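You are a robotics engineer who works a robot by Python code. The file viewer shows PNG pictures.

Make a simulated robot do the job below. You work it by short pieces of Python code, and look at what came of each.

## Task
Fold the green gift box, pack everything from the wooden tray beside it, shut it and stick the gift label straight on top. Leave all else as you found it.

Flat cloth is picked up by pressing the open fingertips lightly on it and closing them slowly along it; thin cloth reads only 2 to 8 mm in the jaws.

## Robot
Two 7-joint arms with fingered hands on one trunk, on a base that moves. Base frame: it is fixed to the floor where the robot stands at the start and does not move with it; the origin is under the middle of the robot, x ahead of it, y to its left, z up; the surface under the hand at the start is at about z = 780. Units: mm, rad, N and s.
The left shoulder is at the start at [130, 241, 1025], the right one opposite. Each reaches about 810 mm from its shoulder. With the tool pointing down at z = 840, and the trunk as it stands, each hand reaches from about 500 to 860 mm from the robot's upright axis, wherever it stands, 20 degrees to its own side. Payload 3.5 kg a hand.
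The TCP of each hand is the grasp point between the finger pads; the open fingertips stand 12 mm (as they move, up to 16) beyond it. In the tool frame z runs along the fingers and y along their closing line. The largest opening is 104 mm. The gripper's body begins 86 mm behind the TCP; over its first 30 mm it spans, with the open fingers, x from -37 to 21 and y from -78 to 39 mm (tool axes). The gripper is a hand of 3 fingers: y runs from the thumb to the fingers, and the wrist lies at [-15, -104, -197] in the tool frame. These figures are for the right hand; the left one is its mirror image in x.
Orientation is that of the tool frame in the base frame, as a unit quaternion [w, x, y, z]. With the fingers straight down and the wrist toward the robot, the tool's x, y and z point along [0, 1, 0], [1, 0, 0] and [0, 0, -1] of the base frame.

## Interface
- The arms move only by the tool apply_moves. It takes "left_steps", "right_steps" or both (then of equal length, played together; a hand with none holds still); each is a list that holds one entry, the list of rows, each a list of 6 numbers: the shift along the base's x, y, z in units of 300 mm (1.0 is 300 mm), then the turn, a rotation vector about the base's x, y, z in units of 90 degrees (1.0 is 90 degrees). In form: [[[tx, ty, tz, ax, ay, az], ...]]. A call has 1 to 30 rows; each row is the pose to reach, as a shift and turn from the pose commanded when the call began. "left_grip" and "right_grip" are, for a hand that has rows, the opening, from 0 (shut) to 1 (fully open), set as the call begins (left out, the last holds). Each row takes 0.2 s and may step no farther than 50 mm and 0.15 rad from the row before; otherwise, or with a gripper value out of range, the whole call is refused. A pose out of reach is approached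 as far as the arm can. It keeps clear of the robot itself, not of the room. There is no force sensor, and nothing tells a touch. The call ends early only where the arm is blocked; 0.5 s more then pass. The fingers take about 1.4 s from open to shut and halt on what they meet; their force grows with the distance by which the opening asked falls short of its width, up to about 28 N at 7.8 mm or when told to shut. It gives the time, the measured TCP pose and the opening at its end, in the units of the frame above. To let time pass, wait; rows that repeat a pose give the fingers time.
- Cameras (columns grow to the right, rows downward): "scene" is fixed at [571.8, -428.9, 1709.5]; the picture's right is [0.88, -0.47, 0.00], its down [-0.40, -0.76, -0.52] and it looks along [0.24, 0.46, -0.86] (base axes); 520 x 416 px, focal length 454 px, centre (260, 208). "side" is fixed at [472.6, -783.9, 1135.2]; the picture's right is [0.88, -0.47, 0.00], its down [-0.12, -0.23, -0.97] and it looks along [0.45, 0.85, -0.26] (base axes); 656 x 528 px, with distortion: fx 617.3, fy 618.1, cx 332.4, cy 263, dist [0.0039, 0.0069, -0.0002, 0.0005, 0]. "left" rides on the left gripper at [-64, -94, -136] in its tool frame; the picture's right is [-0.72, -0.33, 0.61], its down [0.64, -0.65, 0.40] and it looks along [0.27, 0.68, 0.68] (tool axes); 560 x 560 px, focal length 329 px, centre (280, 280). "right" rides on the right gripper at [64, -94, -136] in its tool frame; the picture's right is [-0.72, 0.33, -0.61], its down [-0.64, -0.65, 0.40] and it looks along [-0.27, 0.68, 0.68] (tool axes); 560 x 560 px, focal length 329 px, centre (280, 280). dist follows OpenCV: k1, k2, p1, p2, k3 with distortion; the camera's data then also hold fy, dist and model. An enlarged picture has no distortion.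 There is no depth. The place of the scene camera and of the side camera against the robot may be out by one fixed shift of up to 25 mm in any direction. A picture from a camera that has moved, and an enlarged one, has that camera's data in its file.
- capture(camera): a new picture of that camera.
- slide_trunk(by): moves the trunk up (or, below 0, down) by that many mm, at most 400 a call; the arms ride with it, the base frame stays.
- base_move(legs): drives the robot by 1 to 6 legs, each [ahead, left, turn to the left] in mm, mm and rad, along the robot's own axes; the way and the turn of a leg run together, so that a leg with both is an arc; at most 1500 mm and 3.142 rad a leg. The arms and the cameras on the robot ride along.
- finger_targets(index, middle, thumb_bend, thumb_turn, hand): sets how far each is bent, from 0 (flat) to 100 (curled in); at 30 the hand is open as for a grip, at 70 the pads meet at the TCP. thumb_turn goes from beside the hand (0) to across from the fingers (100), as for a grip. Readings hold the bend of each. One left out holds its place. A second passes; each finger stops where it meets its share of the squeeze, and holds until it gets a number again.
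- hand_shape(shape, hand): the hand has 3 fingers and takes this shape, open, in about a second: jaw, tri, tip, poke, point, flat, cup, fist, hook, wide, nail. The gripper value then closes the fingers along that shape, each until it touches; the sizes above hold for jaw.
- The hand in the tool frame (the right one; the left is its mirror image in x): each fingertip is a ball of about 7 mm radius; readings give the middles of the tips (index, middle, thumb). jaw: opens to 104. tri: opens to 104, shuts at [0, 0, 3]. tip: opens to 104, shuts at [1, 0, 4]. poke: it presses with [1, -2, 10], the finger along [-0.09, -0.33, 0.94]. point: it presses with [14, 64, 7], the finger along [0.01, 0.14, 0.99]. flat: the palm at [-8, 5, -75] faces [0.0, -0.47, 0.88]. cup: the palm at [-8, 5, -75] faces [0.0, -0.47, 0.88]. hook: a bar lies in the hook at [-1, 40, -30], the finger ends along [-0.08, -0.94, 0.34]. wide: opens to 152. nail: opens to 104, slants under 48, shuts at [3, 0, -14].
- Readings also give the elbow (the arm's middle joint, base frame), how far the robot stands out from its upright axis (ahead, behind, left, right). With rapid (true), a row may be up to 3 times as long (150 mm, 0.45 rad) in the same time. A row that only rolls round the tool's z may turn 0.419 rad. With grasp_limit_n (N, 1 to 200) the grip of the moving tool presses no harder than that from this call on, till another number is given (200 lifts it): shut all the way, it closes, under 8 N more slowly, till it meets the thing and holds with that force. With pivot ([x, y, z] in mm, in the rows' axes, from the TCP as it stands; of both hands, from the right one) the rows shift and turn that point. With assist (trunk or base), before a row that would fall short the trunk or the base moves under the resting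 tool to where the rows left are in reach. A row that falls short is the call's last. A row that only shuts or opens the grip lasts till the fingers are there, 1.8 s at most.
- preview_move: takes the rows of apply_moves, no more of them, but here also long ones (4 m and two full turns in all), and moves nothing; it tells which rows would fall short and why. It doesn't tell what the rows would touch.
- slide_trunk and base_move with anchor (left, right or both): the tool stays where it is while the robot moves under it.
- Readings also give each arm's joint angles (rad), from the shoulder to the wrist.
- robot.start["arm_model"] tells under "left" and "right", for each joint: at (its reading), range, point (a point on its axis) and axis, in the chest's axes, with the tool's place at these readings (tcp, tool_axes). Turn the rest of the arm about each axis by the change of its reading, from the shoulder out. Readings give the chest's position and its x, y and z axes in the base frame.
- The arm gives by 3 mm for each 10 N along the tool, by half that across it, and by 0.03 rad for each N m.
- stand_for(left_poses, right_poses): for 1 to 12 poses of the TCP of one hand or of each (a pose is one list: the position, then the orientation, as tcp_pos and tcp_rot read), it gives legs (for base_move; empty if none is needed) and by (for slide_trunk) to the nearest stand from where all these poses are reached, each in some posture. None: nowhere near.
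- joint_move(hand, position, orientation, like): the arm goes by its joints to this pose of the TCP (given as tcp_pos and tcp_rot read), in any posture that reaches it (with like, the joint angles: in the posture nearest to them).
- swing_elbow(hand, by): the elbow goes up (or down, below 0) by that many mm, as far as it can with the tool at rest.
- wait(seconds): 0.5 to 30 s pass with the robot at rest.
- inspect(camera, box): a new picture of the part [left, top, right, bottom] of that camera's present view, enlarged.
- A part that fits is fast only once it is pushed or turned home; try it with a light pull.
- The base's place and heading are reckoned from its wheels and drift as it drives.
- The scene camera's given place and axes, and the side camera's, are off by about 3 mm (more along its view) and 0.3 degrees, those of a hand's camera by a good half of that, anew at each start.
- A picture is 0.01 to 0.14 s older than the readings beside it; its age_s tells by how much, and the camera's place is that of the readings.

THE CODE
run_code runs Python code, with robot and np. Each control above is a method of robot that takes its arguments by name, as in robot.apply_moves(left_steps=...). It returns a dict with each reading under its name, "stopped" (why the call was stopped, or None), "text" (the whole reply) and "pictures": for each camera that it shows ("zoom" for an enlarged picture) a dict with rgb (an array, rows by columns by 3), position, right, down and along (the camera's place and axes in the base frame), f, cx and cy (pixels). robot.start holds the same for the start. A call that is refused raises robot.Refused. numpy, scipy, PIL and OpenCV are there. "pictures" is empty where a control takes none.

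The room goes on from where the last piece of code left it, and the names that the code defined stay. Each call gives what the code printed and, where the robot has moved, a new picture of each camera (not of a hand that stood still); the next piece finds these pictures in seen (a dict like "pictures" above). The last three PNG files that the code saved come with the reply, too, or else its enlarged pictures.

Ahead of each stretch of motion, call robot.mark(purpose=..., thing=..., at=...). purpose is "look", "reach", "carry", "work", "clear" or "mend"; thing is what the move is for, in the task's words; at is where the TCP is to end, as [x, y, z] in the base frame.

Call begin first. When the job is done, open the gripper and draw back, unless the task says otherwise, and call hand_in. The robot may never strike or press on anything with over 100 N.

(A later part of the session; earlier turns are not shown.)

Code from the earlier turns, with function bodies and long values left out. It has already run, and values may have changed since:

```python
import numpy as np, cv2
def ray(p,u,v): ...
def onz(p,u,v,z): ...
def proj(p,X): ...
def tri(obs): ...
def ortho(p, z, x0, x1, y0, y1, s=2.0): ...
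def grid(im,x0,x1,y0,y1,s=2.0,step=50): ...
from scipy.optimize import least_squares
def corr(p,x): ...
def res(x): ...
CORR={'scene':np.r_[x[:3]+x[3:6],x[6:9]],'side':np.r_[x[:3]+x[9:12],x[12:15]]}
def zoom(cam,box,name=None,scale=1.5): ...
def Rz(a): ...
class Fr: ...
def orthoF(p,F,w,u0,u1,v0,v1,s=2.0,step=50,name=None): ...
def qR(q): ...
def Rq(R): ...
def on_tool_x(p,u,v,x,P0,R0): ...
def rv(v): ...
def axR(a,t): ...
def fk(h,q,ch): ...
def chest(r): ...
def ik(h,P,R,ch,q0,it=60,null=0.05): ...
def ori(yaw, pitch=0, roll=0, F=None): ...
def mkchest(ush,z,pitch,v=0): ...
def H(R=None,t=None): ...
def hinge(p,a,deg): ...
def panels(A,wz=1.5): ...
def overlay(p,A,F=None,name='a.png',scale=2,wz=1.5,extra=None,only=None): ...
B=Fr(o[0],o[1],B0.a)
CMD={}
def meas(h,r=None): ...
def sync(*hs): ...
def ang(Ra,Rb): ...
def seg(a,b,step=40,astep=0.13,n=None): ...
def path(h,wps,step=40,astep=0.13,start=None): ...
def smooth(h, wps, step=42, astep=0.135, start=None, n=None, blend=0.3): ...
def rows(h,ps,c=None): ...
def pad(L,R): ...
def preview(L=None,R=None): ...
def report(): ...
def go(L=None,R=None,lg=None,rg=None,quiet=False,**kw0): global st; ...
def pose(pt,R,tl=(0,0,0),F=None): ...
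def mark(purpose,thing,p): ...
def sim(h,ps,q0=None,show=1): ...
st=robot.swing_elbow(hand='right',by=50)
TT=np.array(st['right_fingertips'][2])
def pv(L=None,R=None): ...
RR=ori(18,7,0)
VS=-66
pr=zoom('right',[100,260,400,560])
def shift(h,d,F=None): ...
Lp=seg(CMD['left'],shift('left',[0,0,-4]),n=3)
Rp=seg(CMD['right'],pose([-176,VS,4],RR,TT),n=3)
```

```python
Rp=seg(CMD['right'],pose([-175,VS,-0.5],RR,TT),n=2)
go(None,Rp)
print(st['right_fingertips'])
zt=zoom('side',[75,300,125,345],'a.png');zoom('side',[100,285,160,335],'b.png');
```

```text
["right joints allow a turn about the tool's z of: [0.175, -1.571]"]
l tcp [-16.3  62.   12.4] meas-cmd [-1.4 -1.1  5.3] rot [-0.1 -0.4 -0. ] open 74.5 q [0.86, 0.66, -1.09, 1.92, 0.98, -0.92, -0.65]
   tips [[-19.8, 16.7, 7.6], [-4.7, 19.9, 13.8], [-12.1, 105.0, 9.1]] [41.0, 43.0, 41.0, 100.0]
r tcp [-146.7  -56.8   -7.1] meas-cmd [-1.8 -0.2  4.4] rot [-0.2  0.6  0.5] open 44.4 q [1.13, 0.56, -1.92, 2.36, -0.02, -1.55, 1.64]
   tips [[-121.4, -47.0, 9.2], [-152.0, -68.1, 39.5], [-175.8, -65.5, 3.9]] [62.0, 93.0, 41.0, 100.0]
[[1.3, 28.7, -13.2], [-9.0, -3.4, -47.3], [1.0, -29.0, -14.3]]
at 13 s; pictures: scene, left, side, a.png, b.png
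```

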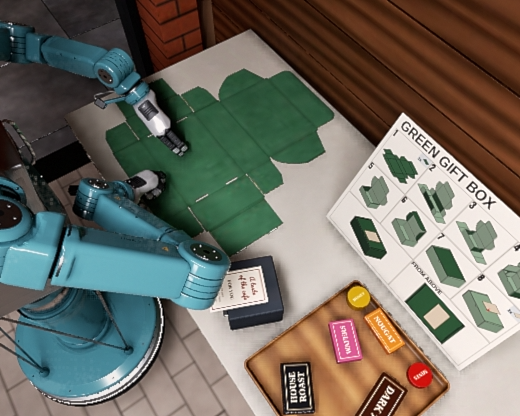

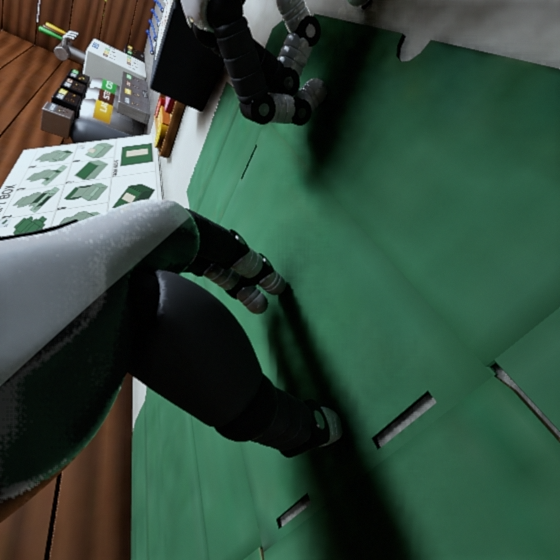

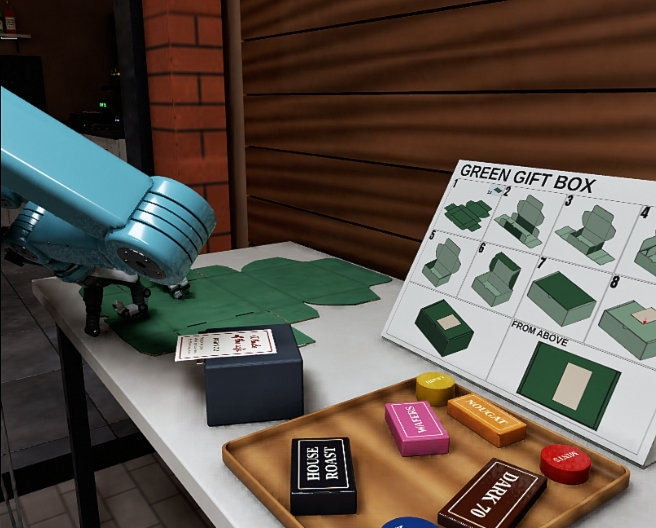

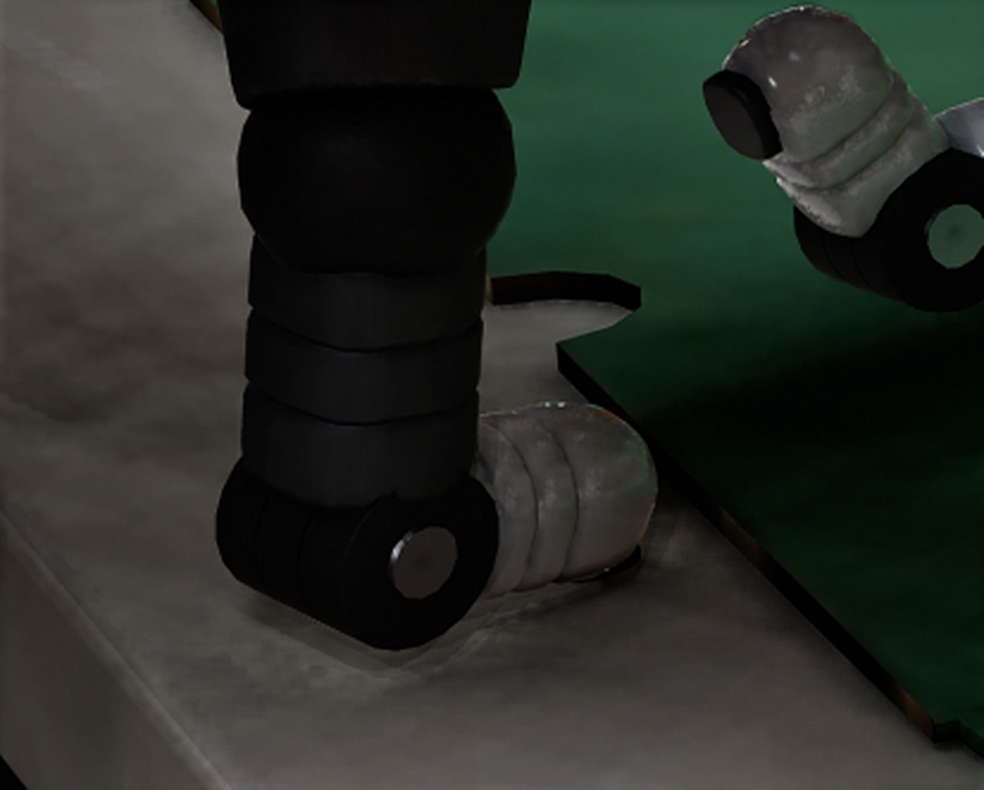

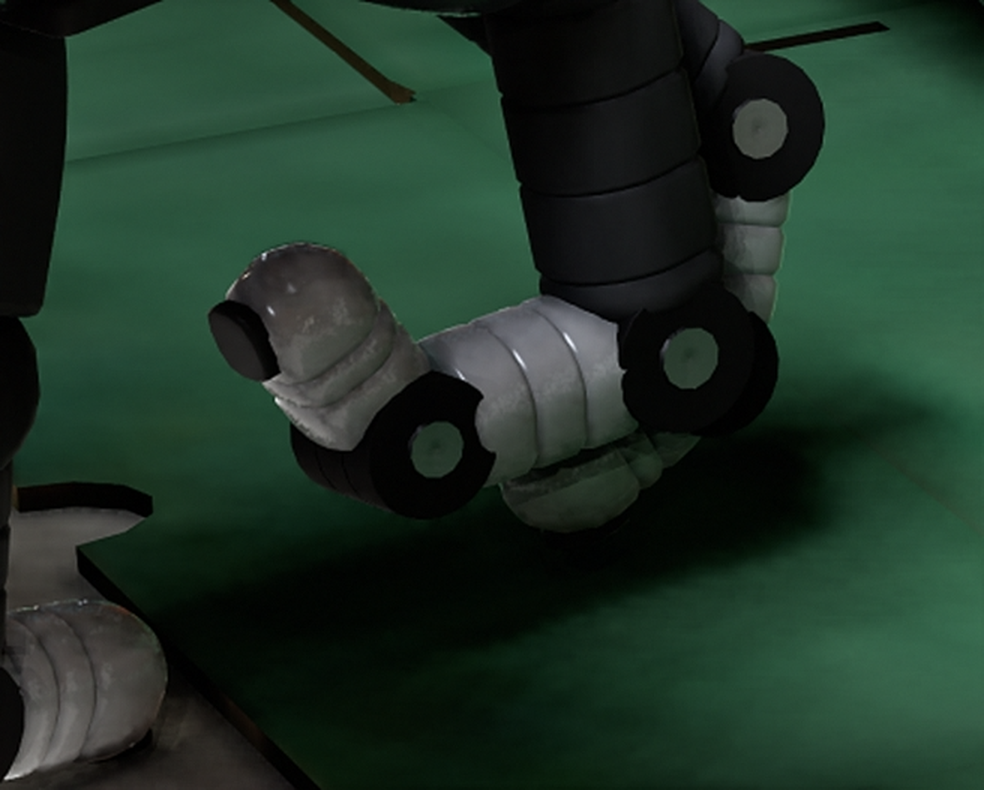

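```python
Rp=seg(CMD['right'],pose([-170,VS,1.5],RR,TT),n=1)+seg(pose([-170,VS,1.5],RR,TT),pose([-158,VS,1.5],RR,TT),n=4)
go(None,Rp)
print(st['right_fingertips'])
zt=zoom('side',[80,295,140,345],'a.png');zoom('left',[300,0,440,70],'b.png');
```

```text
["right joints allow a turn about the tool's z of: [0.524, -1.396]"]
l tcp [-15.2  63.1  12.4] meas-cmd [-0.3 -0.   5.3] rot [-0.2 -0.6  0.1] open 75.3 q [0.86, 0.66, -1.09, 1.92, 0.98, -0.92, -0.65]
   tips [[-18.6, 16.8, 8.8], [-3.8, 18.2, 14.5], [-11.7, 108.0, 9.6]] [40.0, 41.0, 42.0, 100.0]
r tcp [-131.1  -55.8   -6.9] meas-cmd [-3.3  0.8  2.6] rot [-0.1  0.9  0.5] open 44.6 q [1.15, 0.56, -1.9, 2.33, 0.02, -1.51, 1.62]
   tips [[-105.8, -46.0, 9.3], [-136.2, -67.1, 39.7], [-162.4, -64.5, 4.6]] [62.0, 93.0, 40.0, 100.0]
[[1.3, 28.7, -13.2], [-9.0, -3.4, -47.3], [1.7, -31.0, -14.9]]
at 15 s; pictures: scene, right, side, a.png, b.png
```

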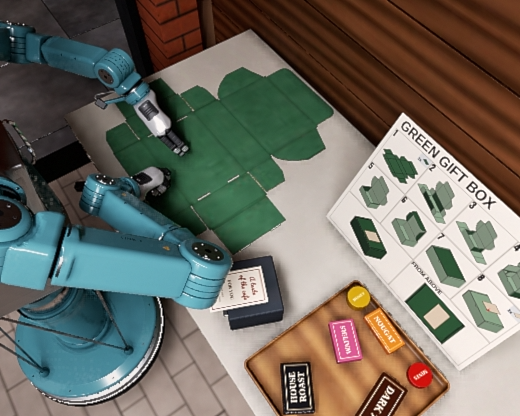

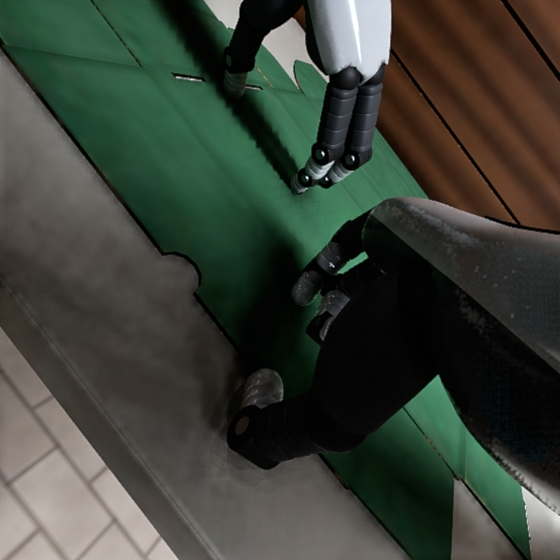

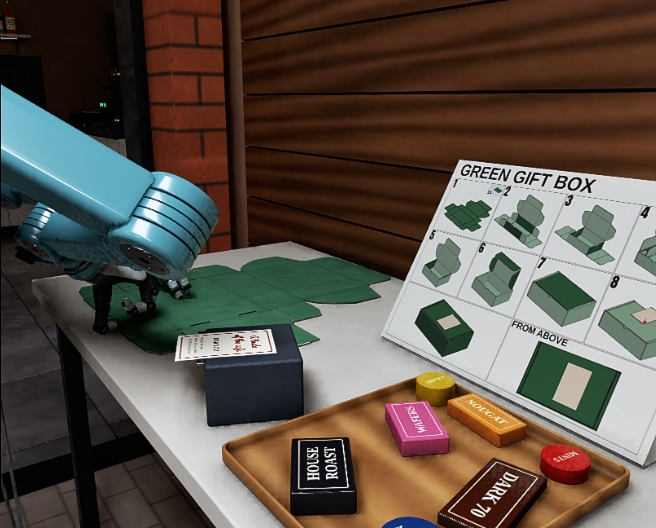

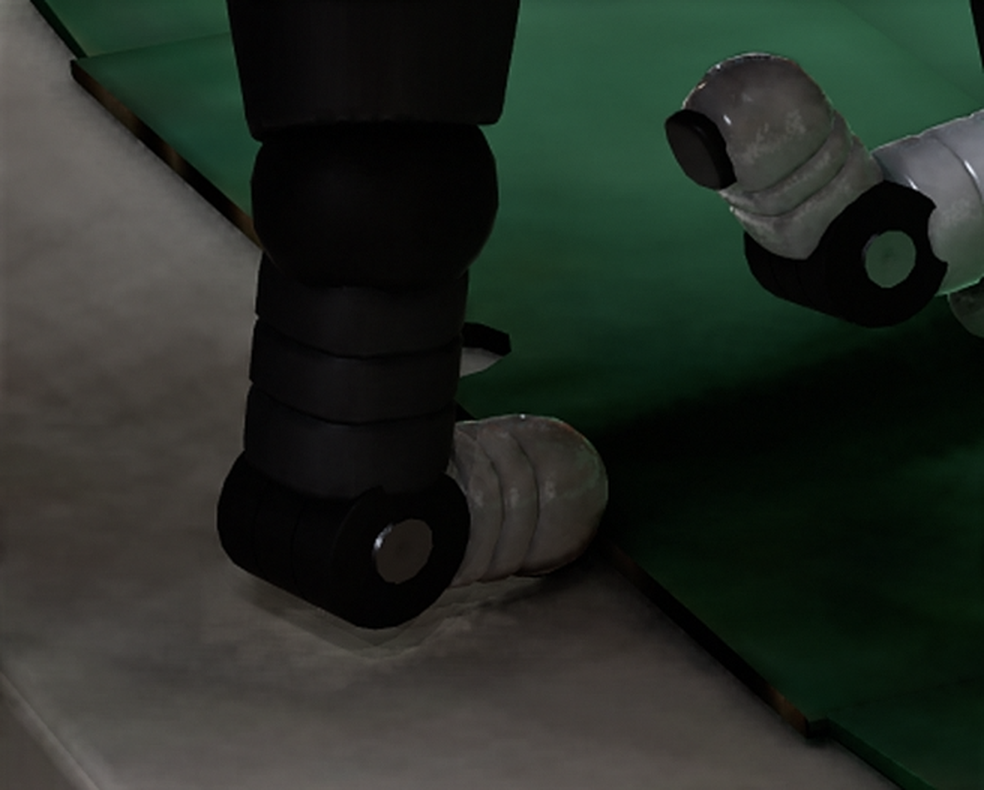

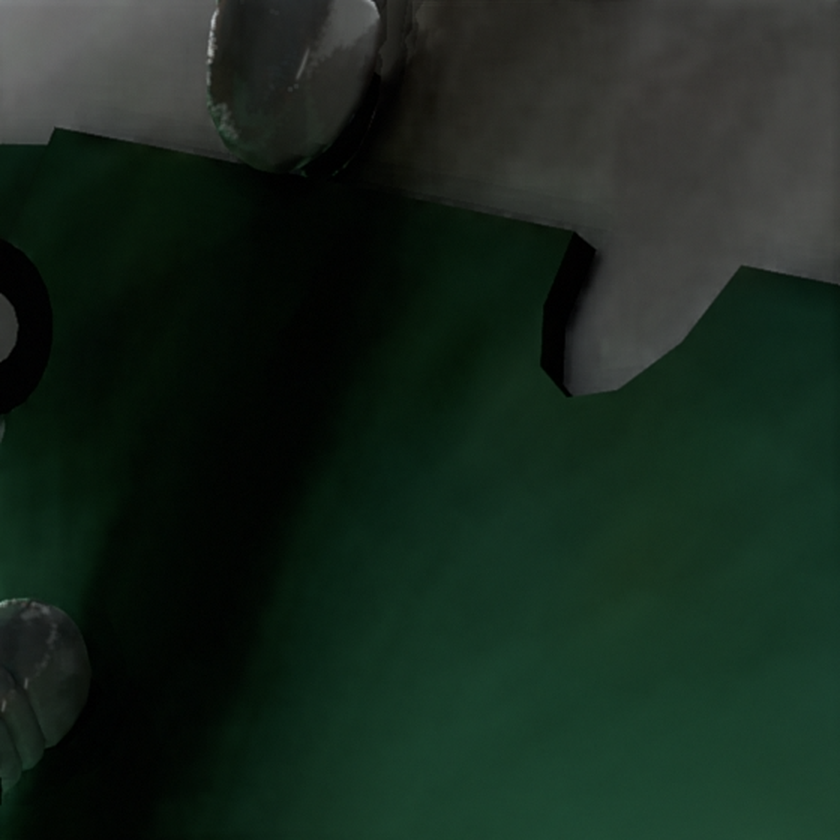

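```python
a=CMD['right']
Rp=seg(a,pose([-158,VS,5],RR,TT),n=1)+seg(pose([-158,VS,5],RR,TT),pose([-156.5,VS,17],RR,TT),n=4)
go(None,Rp)
print(st['right_fingertips'])
zt=zoom('side',[80,290,140,340],'a.png');zoom('left',[290,0,440,80],'b.png');
```

```text
["right joints allow a turn about the tool's z of: [0.349, -1.396]"]
l tcp [-15.   62.6  10.8] meas-cmd [-0.1 -0.4  3.7] rot [-0.2 -0.6  0.1] open 75.4 q [0.86, 0.66, -1.09, 1.92, 0.98, -0.92, -0.65]
   tips [[-18.4, 16.4, 7.2], [-3.5, 17.8, 12.9], [-10.9, 108.7, 7.2]] [40.0, 41.0, 41.0, 100.0]
r tcp [-126.3  -57.3    6.8] meas-cmd [ 0.1 -0.7  0.8] rot [0.  0.3 0.2] open 44.4 q [1.18, 0.57, -1.89, 2.36, 0.05, -1.53, 1.62]
   tips [[-101.0, -47.7, 23.3], [-131.8, -68.8, 53.4], [-157.7, -65.9, 18.0]] [62.0, 93.0, 40.0, 100.0]
[[1.3, 28.7, -13.2], [-9.0, -3.4, -47.3], [1.7, -31.0, -14.9]]
at 16 s; pictures: scene, right, side, a.png, b.png
```

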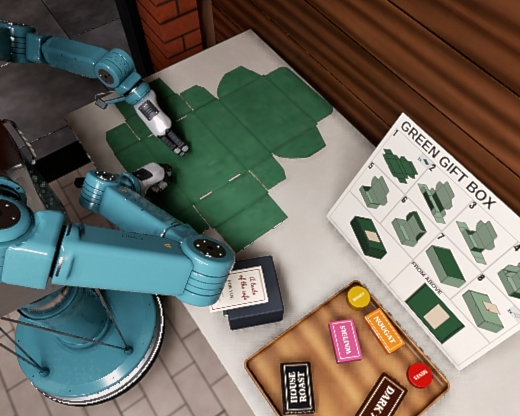

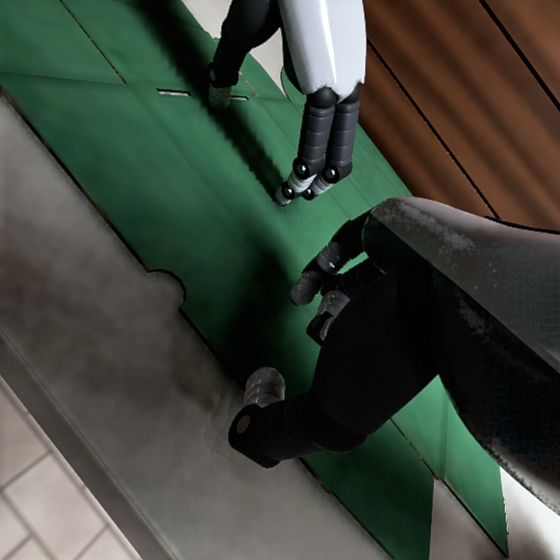

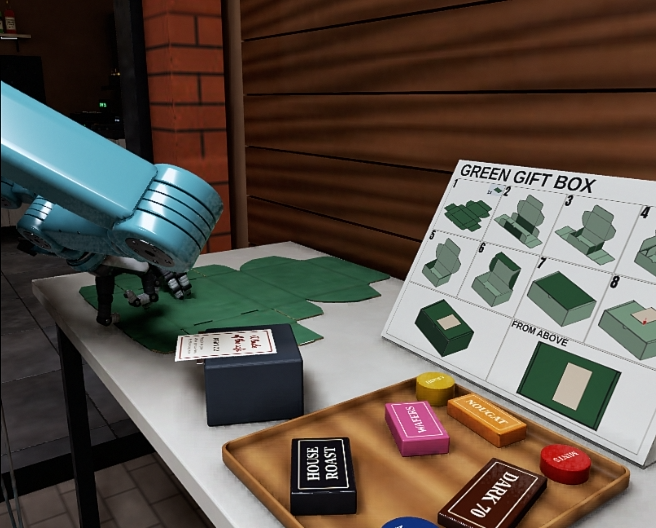

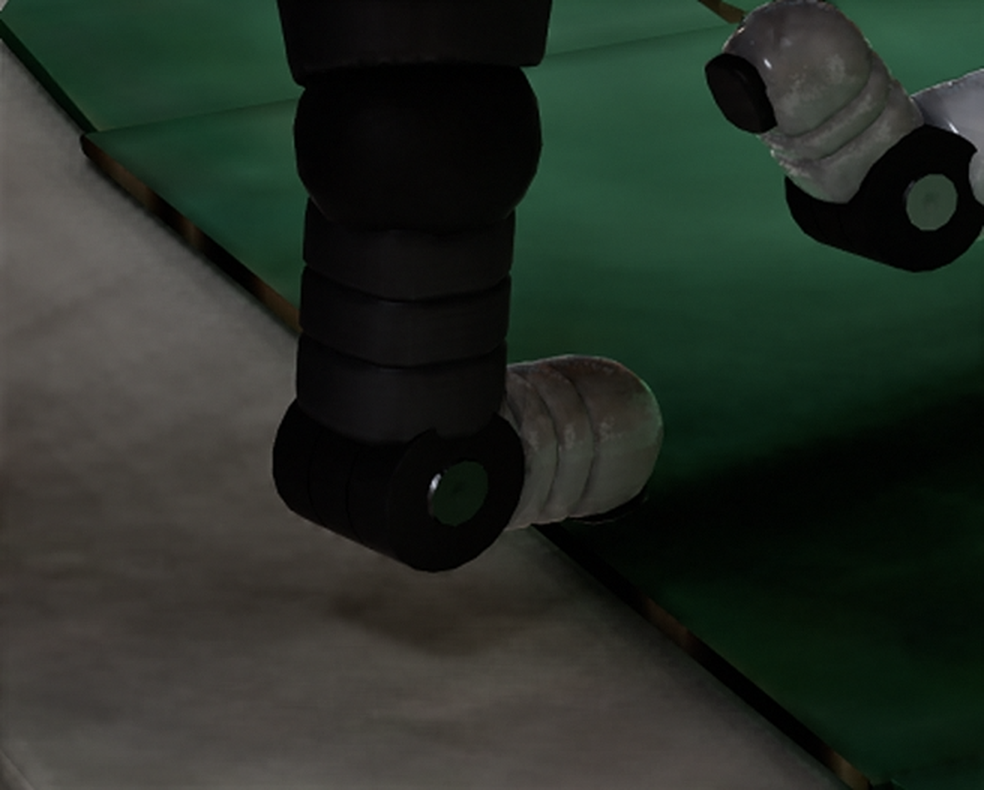

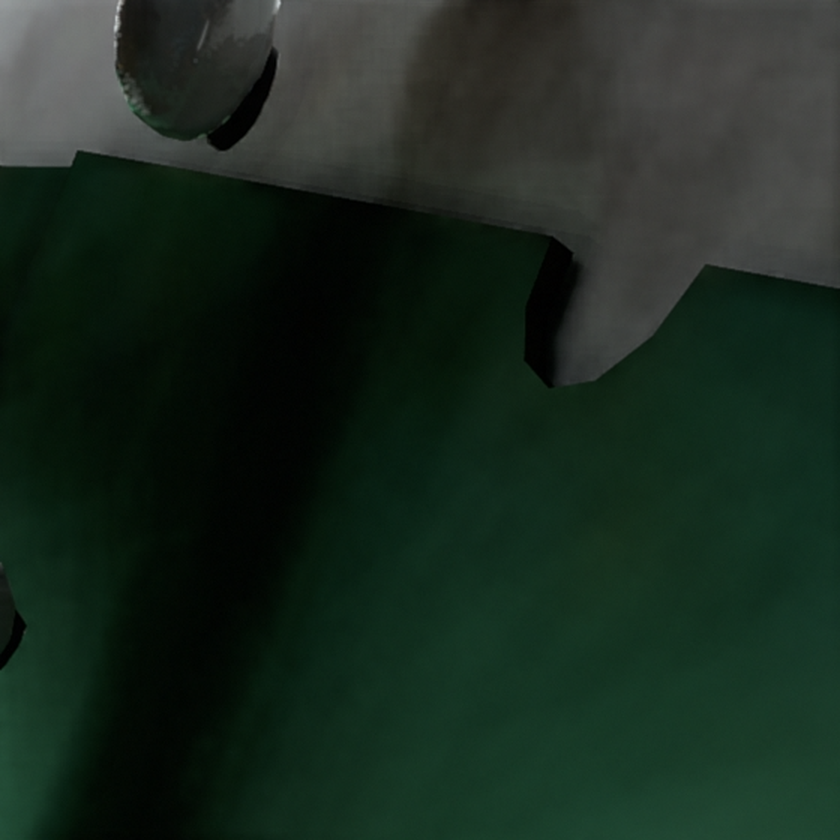

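```python
P1,R1=meas('right')
zt=zoom('side',[80,290,140,340])
for n,(u,v,x) in dict(ip=(460,492,-9.5),ipbot=(436,571,-8),tip=(600,428,0),nail=(645,497,-4),nailb=(598,522,-5)).items():
    print(n,np.round(on_tool_x(zt,u/1.5,v/1.5,x,P1,R1),1))
zl2=zoom('left',[290,0,440,80])
for n,(u,v,x) in dict(tip=(190,70,0),nailtip=(222,150,4),nailbase=(275,52,4)).items():
    print(n,np.round(on_tool_x(zl2,u/1.5,v/1.5,x,P1,R1),1))
zc=zoom('scene',[90,55,345,265])
orthoF(zc,B,3,-220,420,-340,340,1.6,20,'a.png');
zr=zoom('right',[215,350,315,480],'b.png',1.8)
```

```text
ip [ -9.5 -48.7 -24.9]
ipbot [ -8.  -52.  -17.4]
tip [ -0.  -26.8 -20.4]
nail [ -4.  -25.9 -13.3]
nailb [ -5.  -32.2 -13.4]
tip [  0.  -29.1 -15.2]
nailtip [  4.  -23.6 -10. ]
nailbase [  4.  -34.   -9.1]
at 16 s; pictures: a.png, b.png
```

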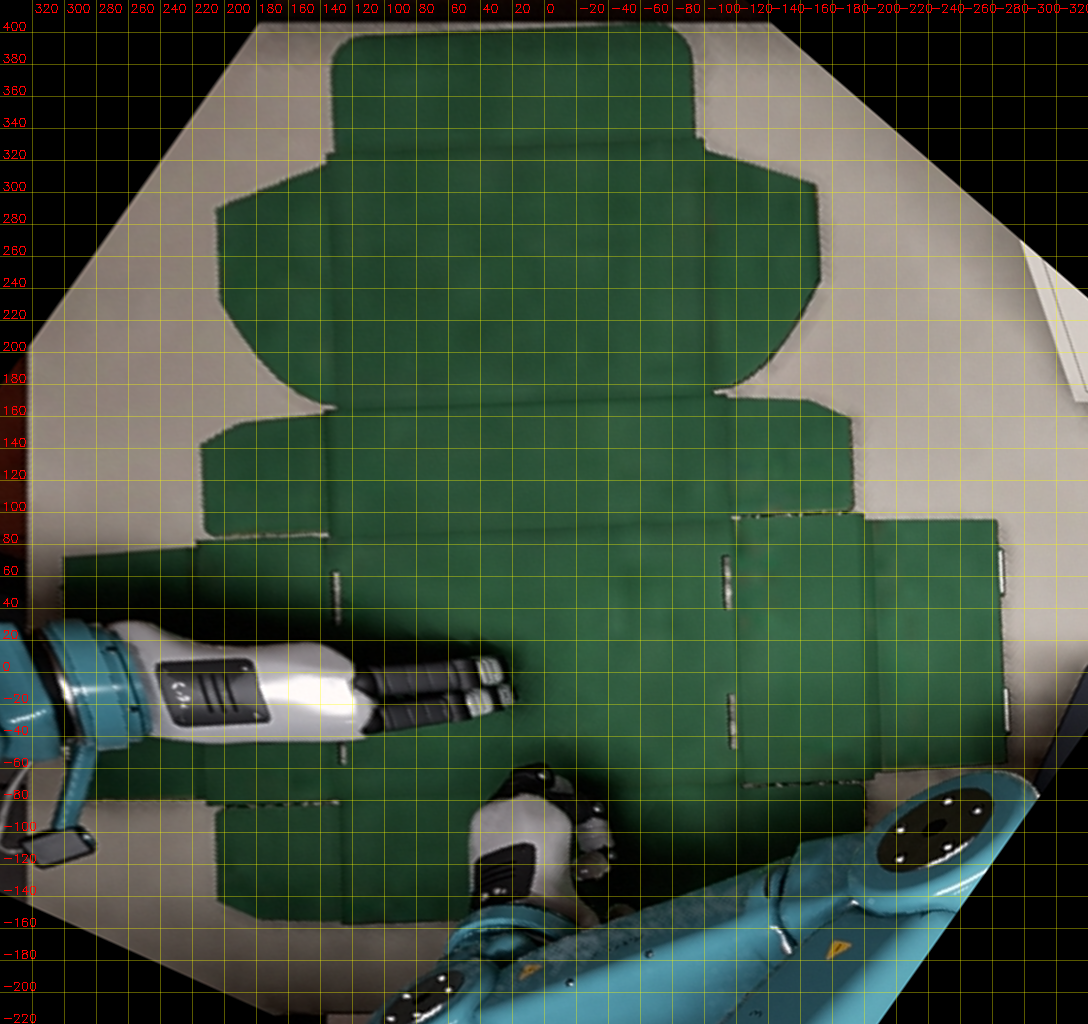

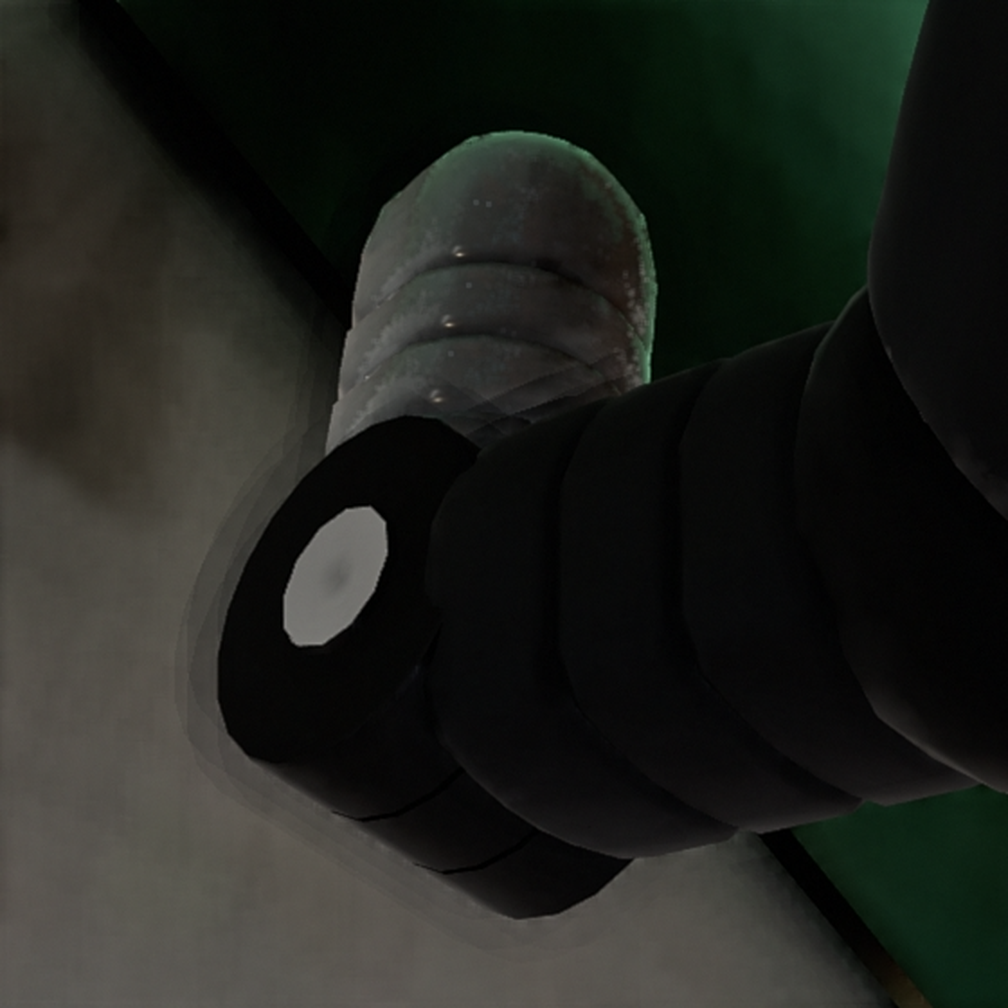

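```python
T=Fr(B.o[0],B.o[1],B.a)      # table frame
o=T.w([6.5,2.8,0]);B=Fr(o[0],o[1],T.a+np.radians(2.2))
Lup=pose([40,60,75],ori(-30,0,0,T),F=T);Rup=pose([-70,-150,110],ori(-15,0,0,T),F=T)
n=9
Lp=smooth('left',[shift('left',[0,0,25]),Lup],n=n+3);Rp=smooth('right',[shift('right',[0,0,25]),Rup],n=n+3)
t=pv(Lp,Rp);print(t)
if t=='ok':
    mark('clear','green gift box',Lup)
    go(Lp,Rp,lg=1.0)
    st=robot.hand_shape(shape='hook',hand='right')
    x,y,hd=st['robot x, y, heading']
    robot.mark(purpose='reach',thing='green gift box',at=[float(v) for v in T.w([-150,60,75])])
    st=robot.base_move(legs=[[-190,0,0]])
    st=robot.wait(seconds=0.5)
    sync();print(st['text'])
```

```text
ok
["left joints allow a turn about the tool's z of: [2.443, -1.047]", "right joints allow a turn about the tool's z of: [1.047, -4.712]"]
l tcp [35.3 55.4 74. ] meas-cmd [-0.4 -0.5 -1. ] rot [ 0.1 -0.2  0. ] open 100.7 q [0.88, 0.4, -0.86, 1.89, 0.56, -1.43, 0.46]
   tips [[79.7, 20.1, 70.8], [91.6, 32.8, 70.5], [-15.3, 87.4, 71.3]] [31.0, 30.0, 32.0, 97.0]
r tcp [ -83.2 -149.7  110.6] meas-cmd [-0.9  0.   0.6] rot [0.1 0.2 0.5] open 44.4 q [1.34, 0.72, -1.47, 2.44, 0.63, -1.89, 1.81]
   tips [[-55.3, -156.8, 123.7], [-88.9, -157.5, 157.9], [-112.4, -139.2, 125.6]] [62.0, 93.0, 40.0, 100.0]
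time: 22.8
left_tcp_pos: [593.7, 326.2, 857.7]
left_tcp_rot: [-0.001, 0.833, 0.554, 0.004]
left_opening: 100.7
left_shape: jaw
left_bend: [31.0, 30.0, 32.0, 97.0]
left_fingertips: [[-6.2, 56.3, 3.3], [10.9, 59.6, 3.7], [0.2, -59.9, 2.6]]
left_joint angles: [0.885, 0.4, -0.855, 1.89, 0.557, -1.426, 0.461]
left_elbow: [330.2, 573.7, 956.2]
right_tcp_pos: [512.6, 104.3, 893.4]
right_tcp_rot: [-0.002, 0.75, 0.661, -0.001]
right_opening: 39.8
right_shape: hook
right_bend: [58.0, 52.0, 78.0, 13.0]
right_fingertips: [[8.0, 33.8, -16.1], [-9.9, 36.8, -10.9], [48.8, 48.3, -41.9]]
right_joint angles: [1.344, 0.721, -1.468, 2.443, 0.628, -1.888, 1.805]
right_elbow: [446.6, -173.3, 1068.5]
trunk travel left (down, up): [-255.0, 499.0]
robot x, y, heading: [89.8, 201.1, 0.127]
stands out: [592.0, 240.0, 408.0, 481.0]
chest position: [147.9, 208.4, 1162.0]
chest axes: [[0.9777, 0.1291, -0.1659], [-0.1309, 0.9914, 0.0], [0.1645, 0.0217, 0.9861]]
at 23 s; pictures: scene, right, left, side
```

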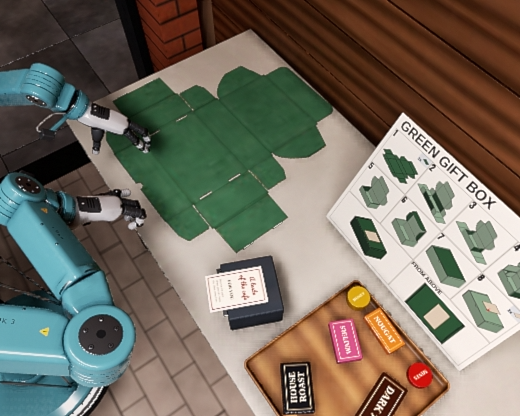

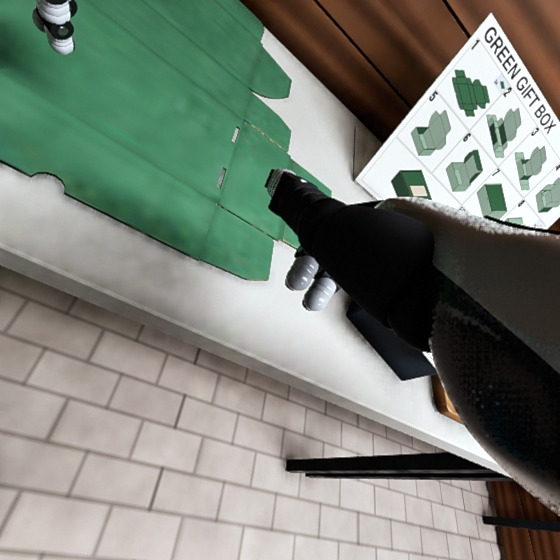

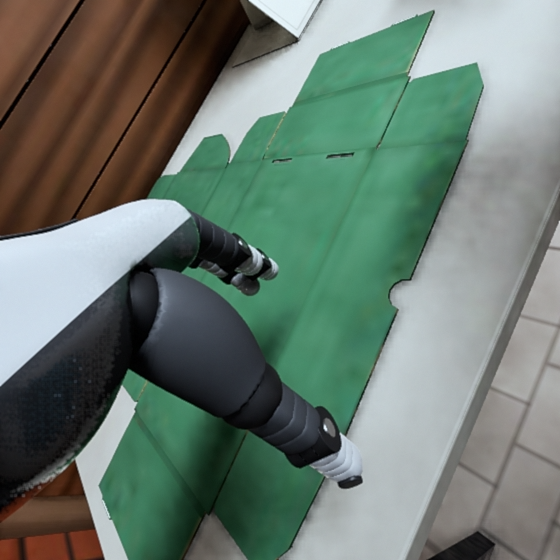

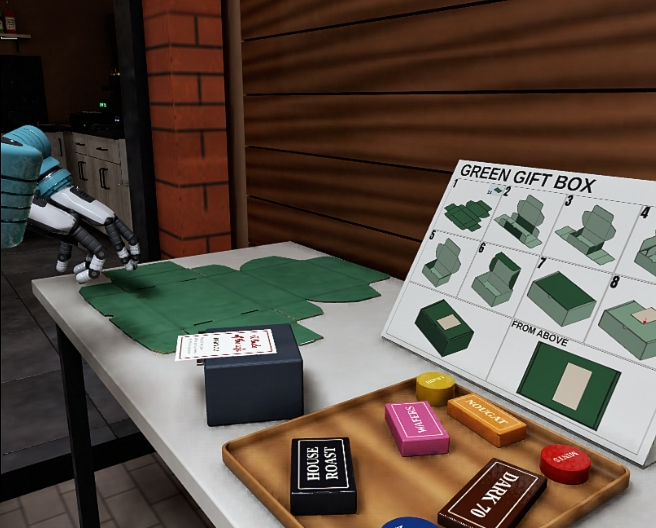

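```python
from scipy.ndimage import map_coordinates,gaussian_filter
def green(p):
    im=p['rgb'].astype(float);g=(im[...,1]-(im[...,0]+im[...,2])/2)/(im.sum(-1)/3+25)
    return gaussian_filter(np.clip(g,0,0.35),0.8)
def samples(A,wz,names=None,ds=8):
    S_=[];D=[]
    for n,poly in panels(A,wz).items():
        if n.startswith('slot') or (names and n not in names):continue
        for i in range(len(poly)):
            a,b=poly[i],poly[(i+1)%len(poly)];L=np.linalg.norm(b-a);k=int(L/ds)
            for t in (np.arange(k)+.5)/max(k,1): S_.append(a+(b-a)*t);D.append((b-a)/L)
    return np.array(S_),np.array(D)
def fitbox(pics,A,F,free=(),wz=2.0,rng=(10,6,3),fitz=False,names=None):
    A=dict(A);x=np.r_[F.o[0],F.o[1],F.a*200,F.o[2],[A.get(k,0) for k in free]];x0=x.copy();G=[green(p) for p in pics]
    def model(x):
        Fx=Fr(x[0],x[1],x[2]/200,x[3]);Ax={**A,**dict(zip(free,x[4:]))};S_,D=samples(Ax,wz,names,8.03)
        return Fx.w(S_),D@Fx.R.T,Fx,Ax
    for r_ in rng:
        X,D,_,_=model(x);obs=[]
        for p,g in zip(pics,G):
            ok=(X-p['position'])@p['along']>30;uv=proj(p,X);d=proj(p,X+D)-uv;d/=np.linalg.norm(d,axis=1)[:,None]+1e-9;nn=np.c_[-d[:,1],d[:,0]]
            ok&=(uv>r_+3).all(1)&(uv[:,0]<g.shape[1]-r_-3)&(uv[:,1]<g.shape[0]-r_-3)
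            ts=np.arange(-r_-1,r_+1.01,0.25);q=uv[:,None]+nn[:,None]*ts[None,:,None]
            pr=map_coordinates(g,[q[...,1]-.5,q[...,0]-.5],order=1);gr=np.abs(pr[:,8:]-pr[:,:-8]);k=gr.argmax(1)
            ok&=gr.max(1)>0.09;idx=np.where(ok)[0]
            obs.append((p,idx,(uv+nn*ts[k+4][:,None])[idx],nn[idx]))
        def res(x):
            X=model(x)[0];o=[((proj(p,X[i])-t)*nn).sum(1) for p,i,t,nn in obs]
            return np.r_[np.concatenate(o),(x[3]-x0[3])*(0.01 if fitz else 100),(x[4:]-x0[4:])*0.01]
        so=least_squares(res,x,loss='cauchy',f_scale=1.0);x=so.x
    _,_,Fx,Ax=model(x)
    print('n',[len(o[1]) for o in obs],'med',round(float(np.median(np.abs(so.fun))),2),'in T',np.round(T.l(Fx.o),1),round(np.degrees(Fx.a-T.a),2),{k:round(Ax[k],1) for k in free})
    return Fx,Ax
def pic(cam):
    p=robot.capture(camera=cam)['pictures'][cam]
    return corr(p,CORR[cam]) if cam in CORR else p
pl,pr=seen['left'],seen['right']
Fl,_=fitbox([pl],{},B,rng=(16,10,5,3));Fr_,_=fitbox([pr],{},B,rng=(16,10,5,3));Fb,_=fitbox([pl,pr],{},Fl,fitz=True)
Fs,_=fitbox([corr(seen['scene'],CORR['scene'])],{},B,rng=(5,3,2));Fs2,_=fitbox([corr(seen['side'],CORR['side'])],{},B,rng=(5,3,2))
overlay(pl,{},Fb,wz=3,name='a.png');overlay(pr,{},Fb,wz=3,name='b.png');
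```

```text
n [200] med 0.58 in T [ 6.2  2.8 -0. ] 2.52 {}
n [134] med 0.32 in T [9.5 3.8 0. ] 2.01 {}
n [198, 130] med 0.76 in T [ 7.1  1.9 -0.9] 2.58 {}
n [363] med 0.53 in T [ 7.9  7.  -0. ] 2.23 {}
n [263] med 0.47 in T [ 8.4  6.1 -0. ] 2.39 {}
at 23 s; pictures: a.png, b.png
```

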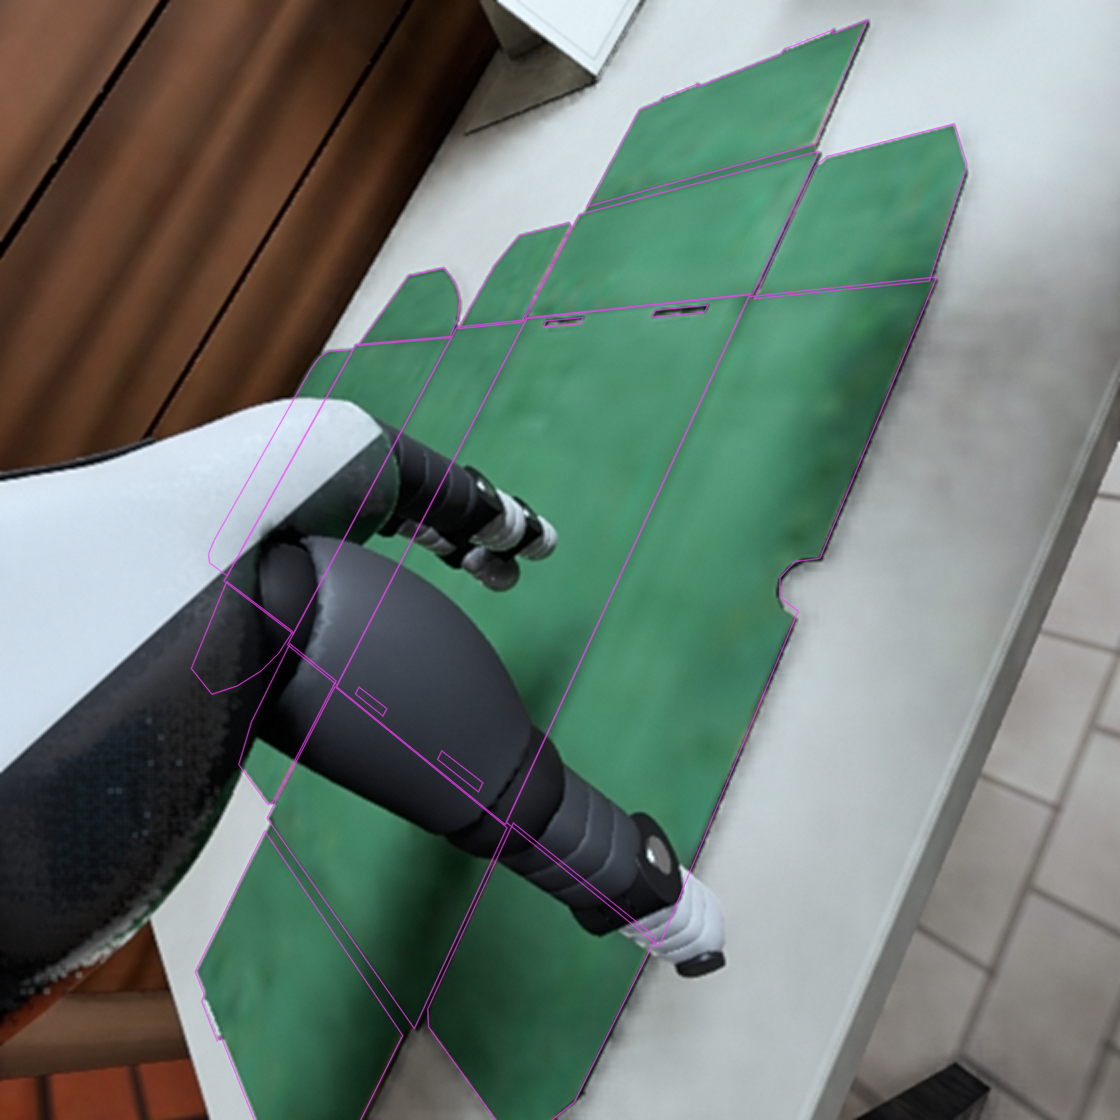

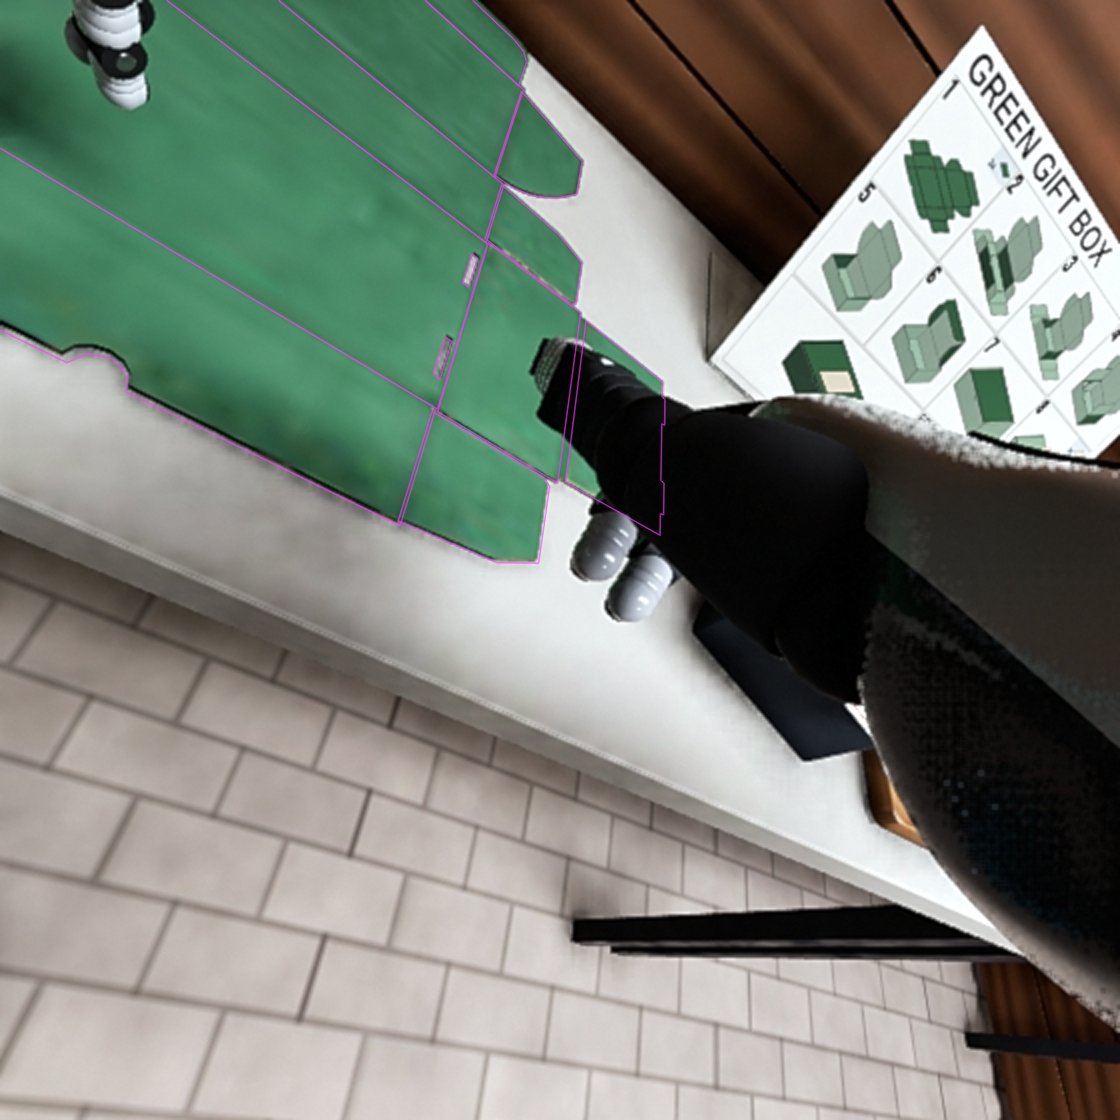

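```python
o=T.w([7.5,3,0]);B=Fr(o[0],o[1],T.a+np.radians(2.35))
for c in CORR: CORR[c]=CORR[c].copy();CORR[c][:3]-=T.R@np.array([0.6,3.5,0])
zd=zoom('scene',[195,245,305,335],'a.png');zds=zoom('side',[165,310,320,435],'b.png')
for u,v in((1118,335),(815,1115)): print(np.round(T.l(onz(pl,u/2,v/2,782)),1))
for u,v in((0,485),(900,885)): print(np.round(T.l(onz(pr,u/2,v/2,782)),1))
```

```text
[-207.9 -107.6   -1.3]
[-214.2  127.5   -1.3]
[-207.9   -4.    -1.3]
[-212.5 -529.8   -1.3]
at 23 s; pictures: a.png, b.png
```

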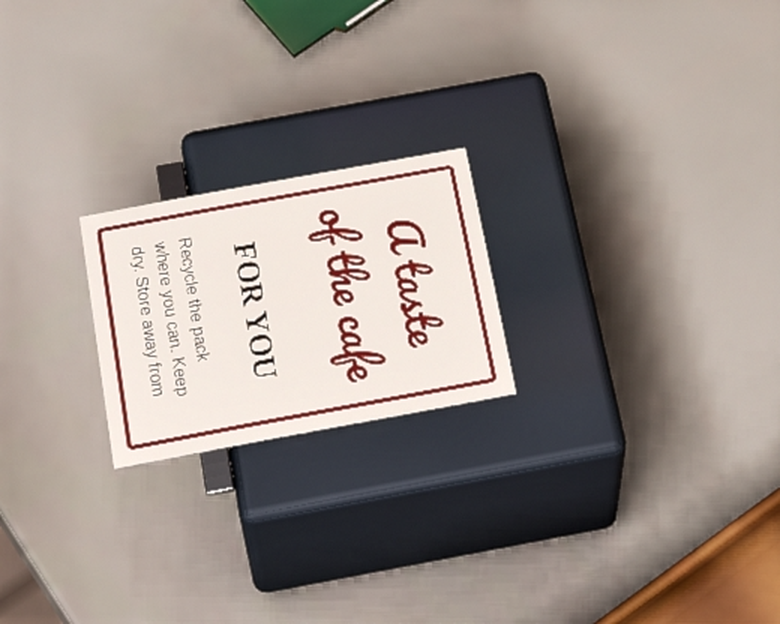

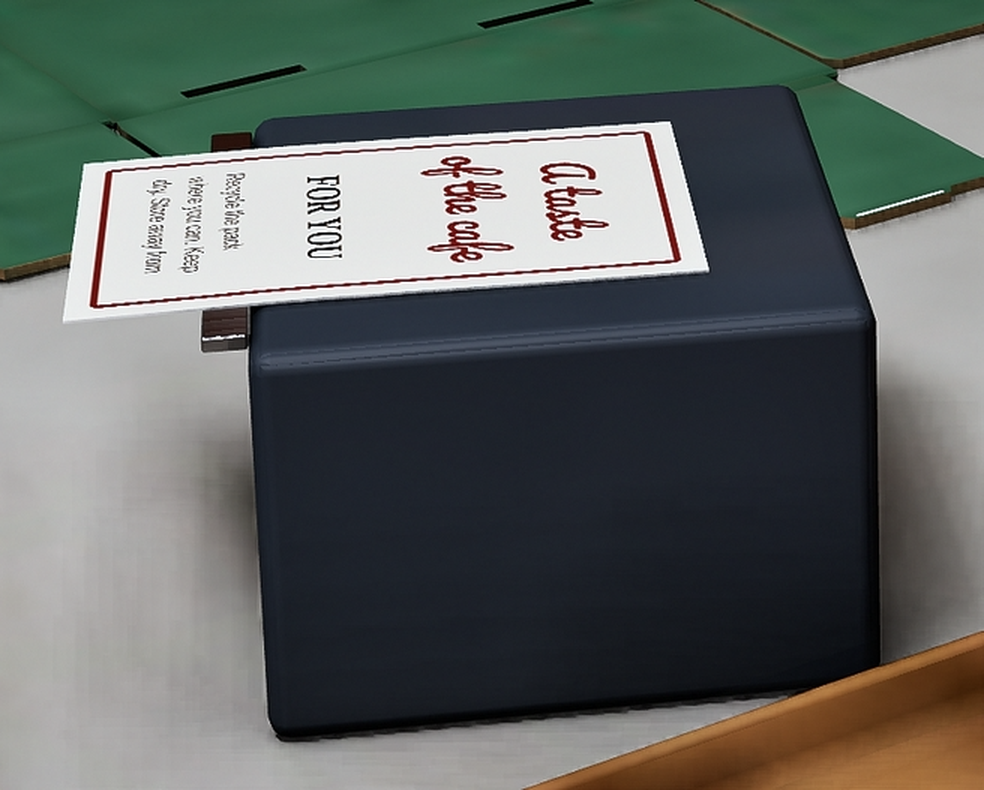

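```python
LB={}
for n,(a,b) in dict(lFL=((80,217),(83,164)),lFR=((114,468),(63,322)),lBL=((466,148),(671,121)),lBR=((516,394),(709,271)),dFL=((183,133),(258,120)),dBL=((543,72),(793,85)),dBR=((624,447),(874,320)),dFR=((243,520),(253,366)),dFRb=((256,591),(273,740))).items():
    X,e=tri([(zd,a[0]/1.5,a[1]/1.5),(zds,b[0]/1.5,b[1]/1.5)]);LB[n]=X;print(n,np.round(T.l(X),1),e)
HK=np.array([-1,35,-13.5]);UE=-212.5
o=T.w([UE+26,12,0]);B2=Fr(o[0],o[1],T.a)
LIDX=np.array([-6.2,58,3.2]);LTH=np.array([0.2,-59.5,2.5])
def hold(F,u,v,yaw,dw,pitch=0,roll=3): 
    R=ori(yaw,pitch,roll,F);return pose([u,v,8.4+dw],R,(LIDX+LTH)/2,F)
Lh0=hold(B,-9,30,-20,-4.5);Lh1=hold(B2,-9,30,-20,-4.5)
print('left');sim('left',path('left',[hold(B,-9,30,-20,20),Lh0,Lh1]),show=3)
def lidpose(F,th,roll,pitch=-30,r=168,vv=-170,gap=7.5,yaw=-90):
    t=np.radians(th);p=[81.5+r*np.cos(t)+gap*np.sin(t),vv,1.5+r*np.sin(t)-gap*np.cos(t)]
    R=axR(F.R[:,1],-np.radians(roll))@ori(yaw,pitch,0,F)
    return pose(p,R,HK,F)
arc=[lidpose(B2,15,35,vv=-215,gap=14)]+[lidpose(B2,t,np.interp(t,[15,115],[35,108])) for t in range(15,116,10)]
print('right');sim('right',path('right',[pose([-60,-230,150],ori(-60,-20,20,T),HK,T)]+arc),show=2)
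```

```text
lFL [-152.5 -329.4   76.3] [0.2, 0.2]
lFR [-183.9 -398.7   76.3] [0.5, 0.5]
lBL [ -48.4 -377.1   77.3] [0.2, 0.2]
lBR [ -80.1 -446.5   77.3] [0.3, 0.3]
dFL [-113.4 -323.9   75.1] [0.2, 0.2]
dBL [ -15.1 -369.7   75.6] [0.0, 0.0]
dBR [ -63.6 -475.8   74.1] [0.5, 0.5]
dFR [-162.4 -431.3   74.5] [0.4, 0.4]
dFRb [-162.6 -430.7    2.1] [0.6, 0.6]
left
0 [-116.   55.   64.] err 0.0 [ 0.94  0.33 -0.88  1.72  0.52 -1.37  0.46] elb [-362.  330.  179.] wr [-201.  116.  261.]
3 [-7. 32. 31.] err 0.0 [ 1.14  0.06 -0.92  1.02  0.44 -1.11  0.43] elb [-322.  247.  219.] wr [-104.   73.  229.]
6 [-84.  39.   7.] err 0.0 [ 0.96  0.23 -0.99  1.45  0.36 -1.24  0.6 ] elb [-357.  296.  176.] wr [-180.   81.  205.]
9 [-199.   50.    7.] err 0.0 [ 0.77  0.39 -1.06  1.95  0.24 -1.44  0.78] elb [-403.  345.  146.] wr [-294.   94.  205.]
right
0 [-247. -149.  115.] err 0.0 [ 1.37  0.75 -1.44  2.37  0.69 -1.83  1.85] elb [-382. -412.  292.] wr [-348. -136.  314.]
2 [-202. -162.  125.] err 0.0 [ 1.41  0.77 -1.38  2.21  0.79 -1.74  1.95] elb [-383. -418.  304.] wr [-298. -153.  327.]
4 [-157. -175.  135.] err 0.0 [ 1.44  0.77 -1.34  2.03  0.88 -1.67  2.03] elb [-380. -417.  312.] wr [-249. -171.  339.]
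6 [-112. -188.  145.] err 0.0 [ 1.46  0.73 -1.3   1.83  0.95 -1.62  2.11] elb [-372. -410.  317.] wr [-202. -190.  350.]
8 [ -63. -190.  128.] err 0.0 [ 1.43  0.66 -1.29  1.63  0.91 -1.5   2.21] elb [-362. -393.  306.] wr [-163. -197.  328.]
10 [  -9. -180.   82.] err 0.0 [ 1.34  0.53 -1.28  1.39  0.75 -1.32  2.31] elb [-351. -359.  276.] wr [-131. -187.  270.]
12 [  44. -171.   37.] err 0.0 [ 1.25  0.35 -1.22  1.04  0.58 -1.1   2.39] elb [-340. -307.  248.] wr [ -97. -173.  211.]
14 [  44. -126.   43.] err 0.0 [ 1.25  0.24 -1.17  1.    0.51 -1.16  2.42] elb [-333. -275.  244.] wr [ -97. -128.  217.]
16 [  21. -125.   96.] err 0.0 [ 1.12  0.39 -1.11  1.44  0.2  -1.25  2.61] elb [-361. -319.  218.] wr [-159. -126.  229.]
18 [ -20. -123.  138.] err 0.0 [ 0.91  0.45 -1.    1.76 -0.15 -1.3   2.68] elb [-402. -337.  179.] wr [-228. -123.  222.]
20 [ -72. -121.  164.] err 0.0 [ 0.64  0.46 -0.9   1.96 -0.57 -1.24  2.73] elb [-460. -338.  134.] wr [-294. -120.  192.]
22 [-131. -119.  170.] err 0.0 [ 0.36  0.43 -0.83  2.03 -1.07 -1.07  2.91] elb [-532. -328.  101.] wr [-352. -118.  142.]
23 [-160. -117.  166.] err 4.8 [-0.04  0.01 -0.4   2.01 -1.57 -0.49  2.98] elb [-637. -210.   75.] wr [-376. -117.  113.]
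24 [-187. -116.  156.] err 330.9 [-0.25  0.58 -0.64  2.09 -1.39 -0.99  2.98] elb [-690. -368.  127.] wr [-491. -186.   53.]
at 23 s; pictures: none, as the robot has not moved
```

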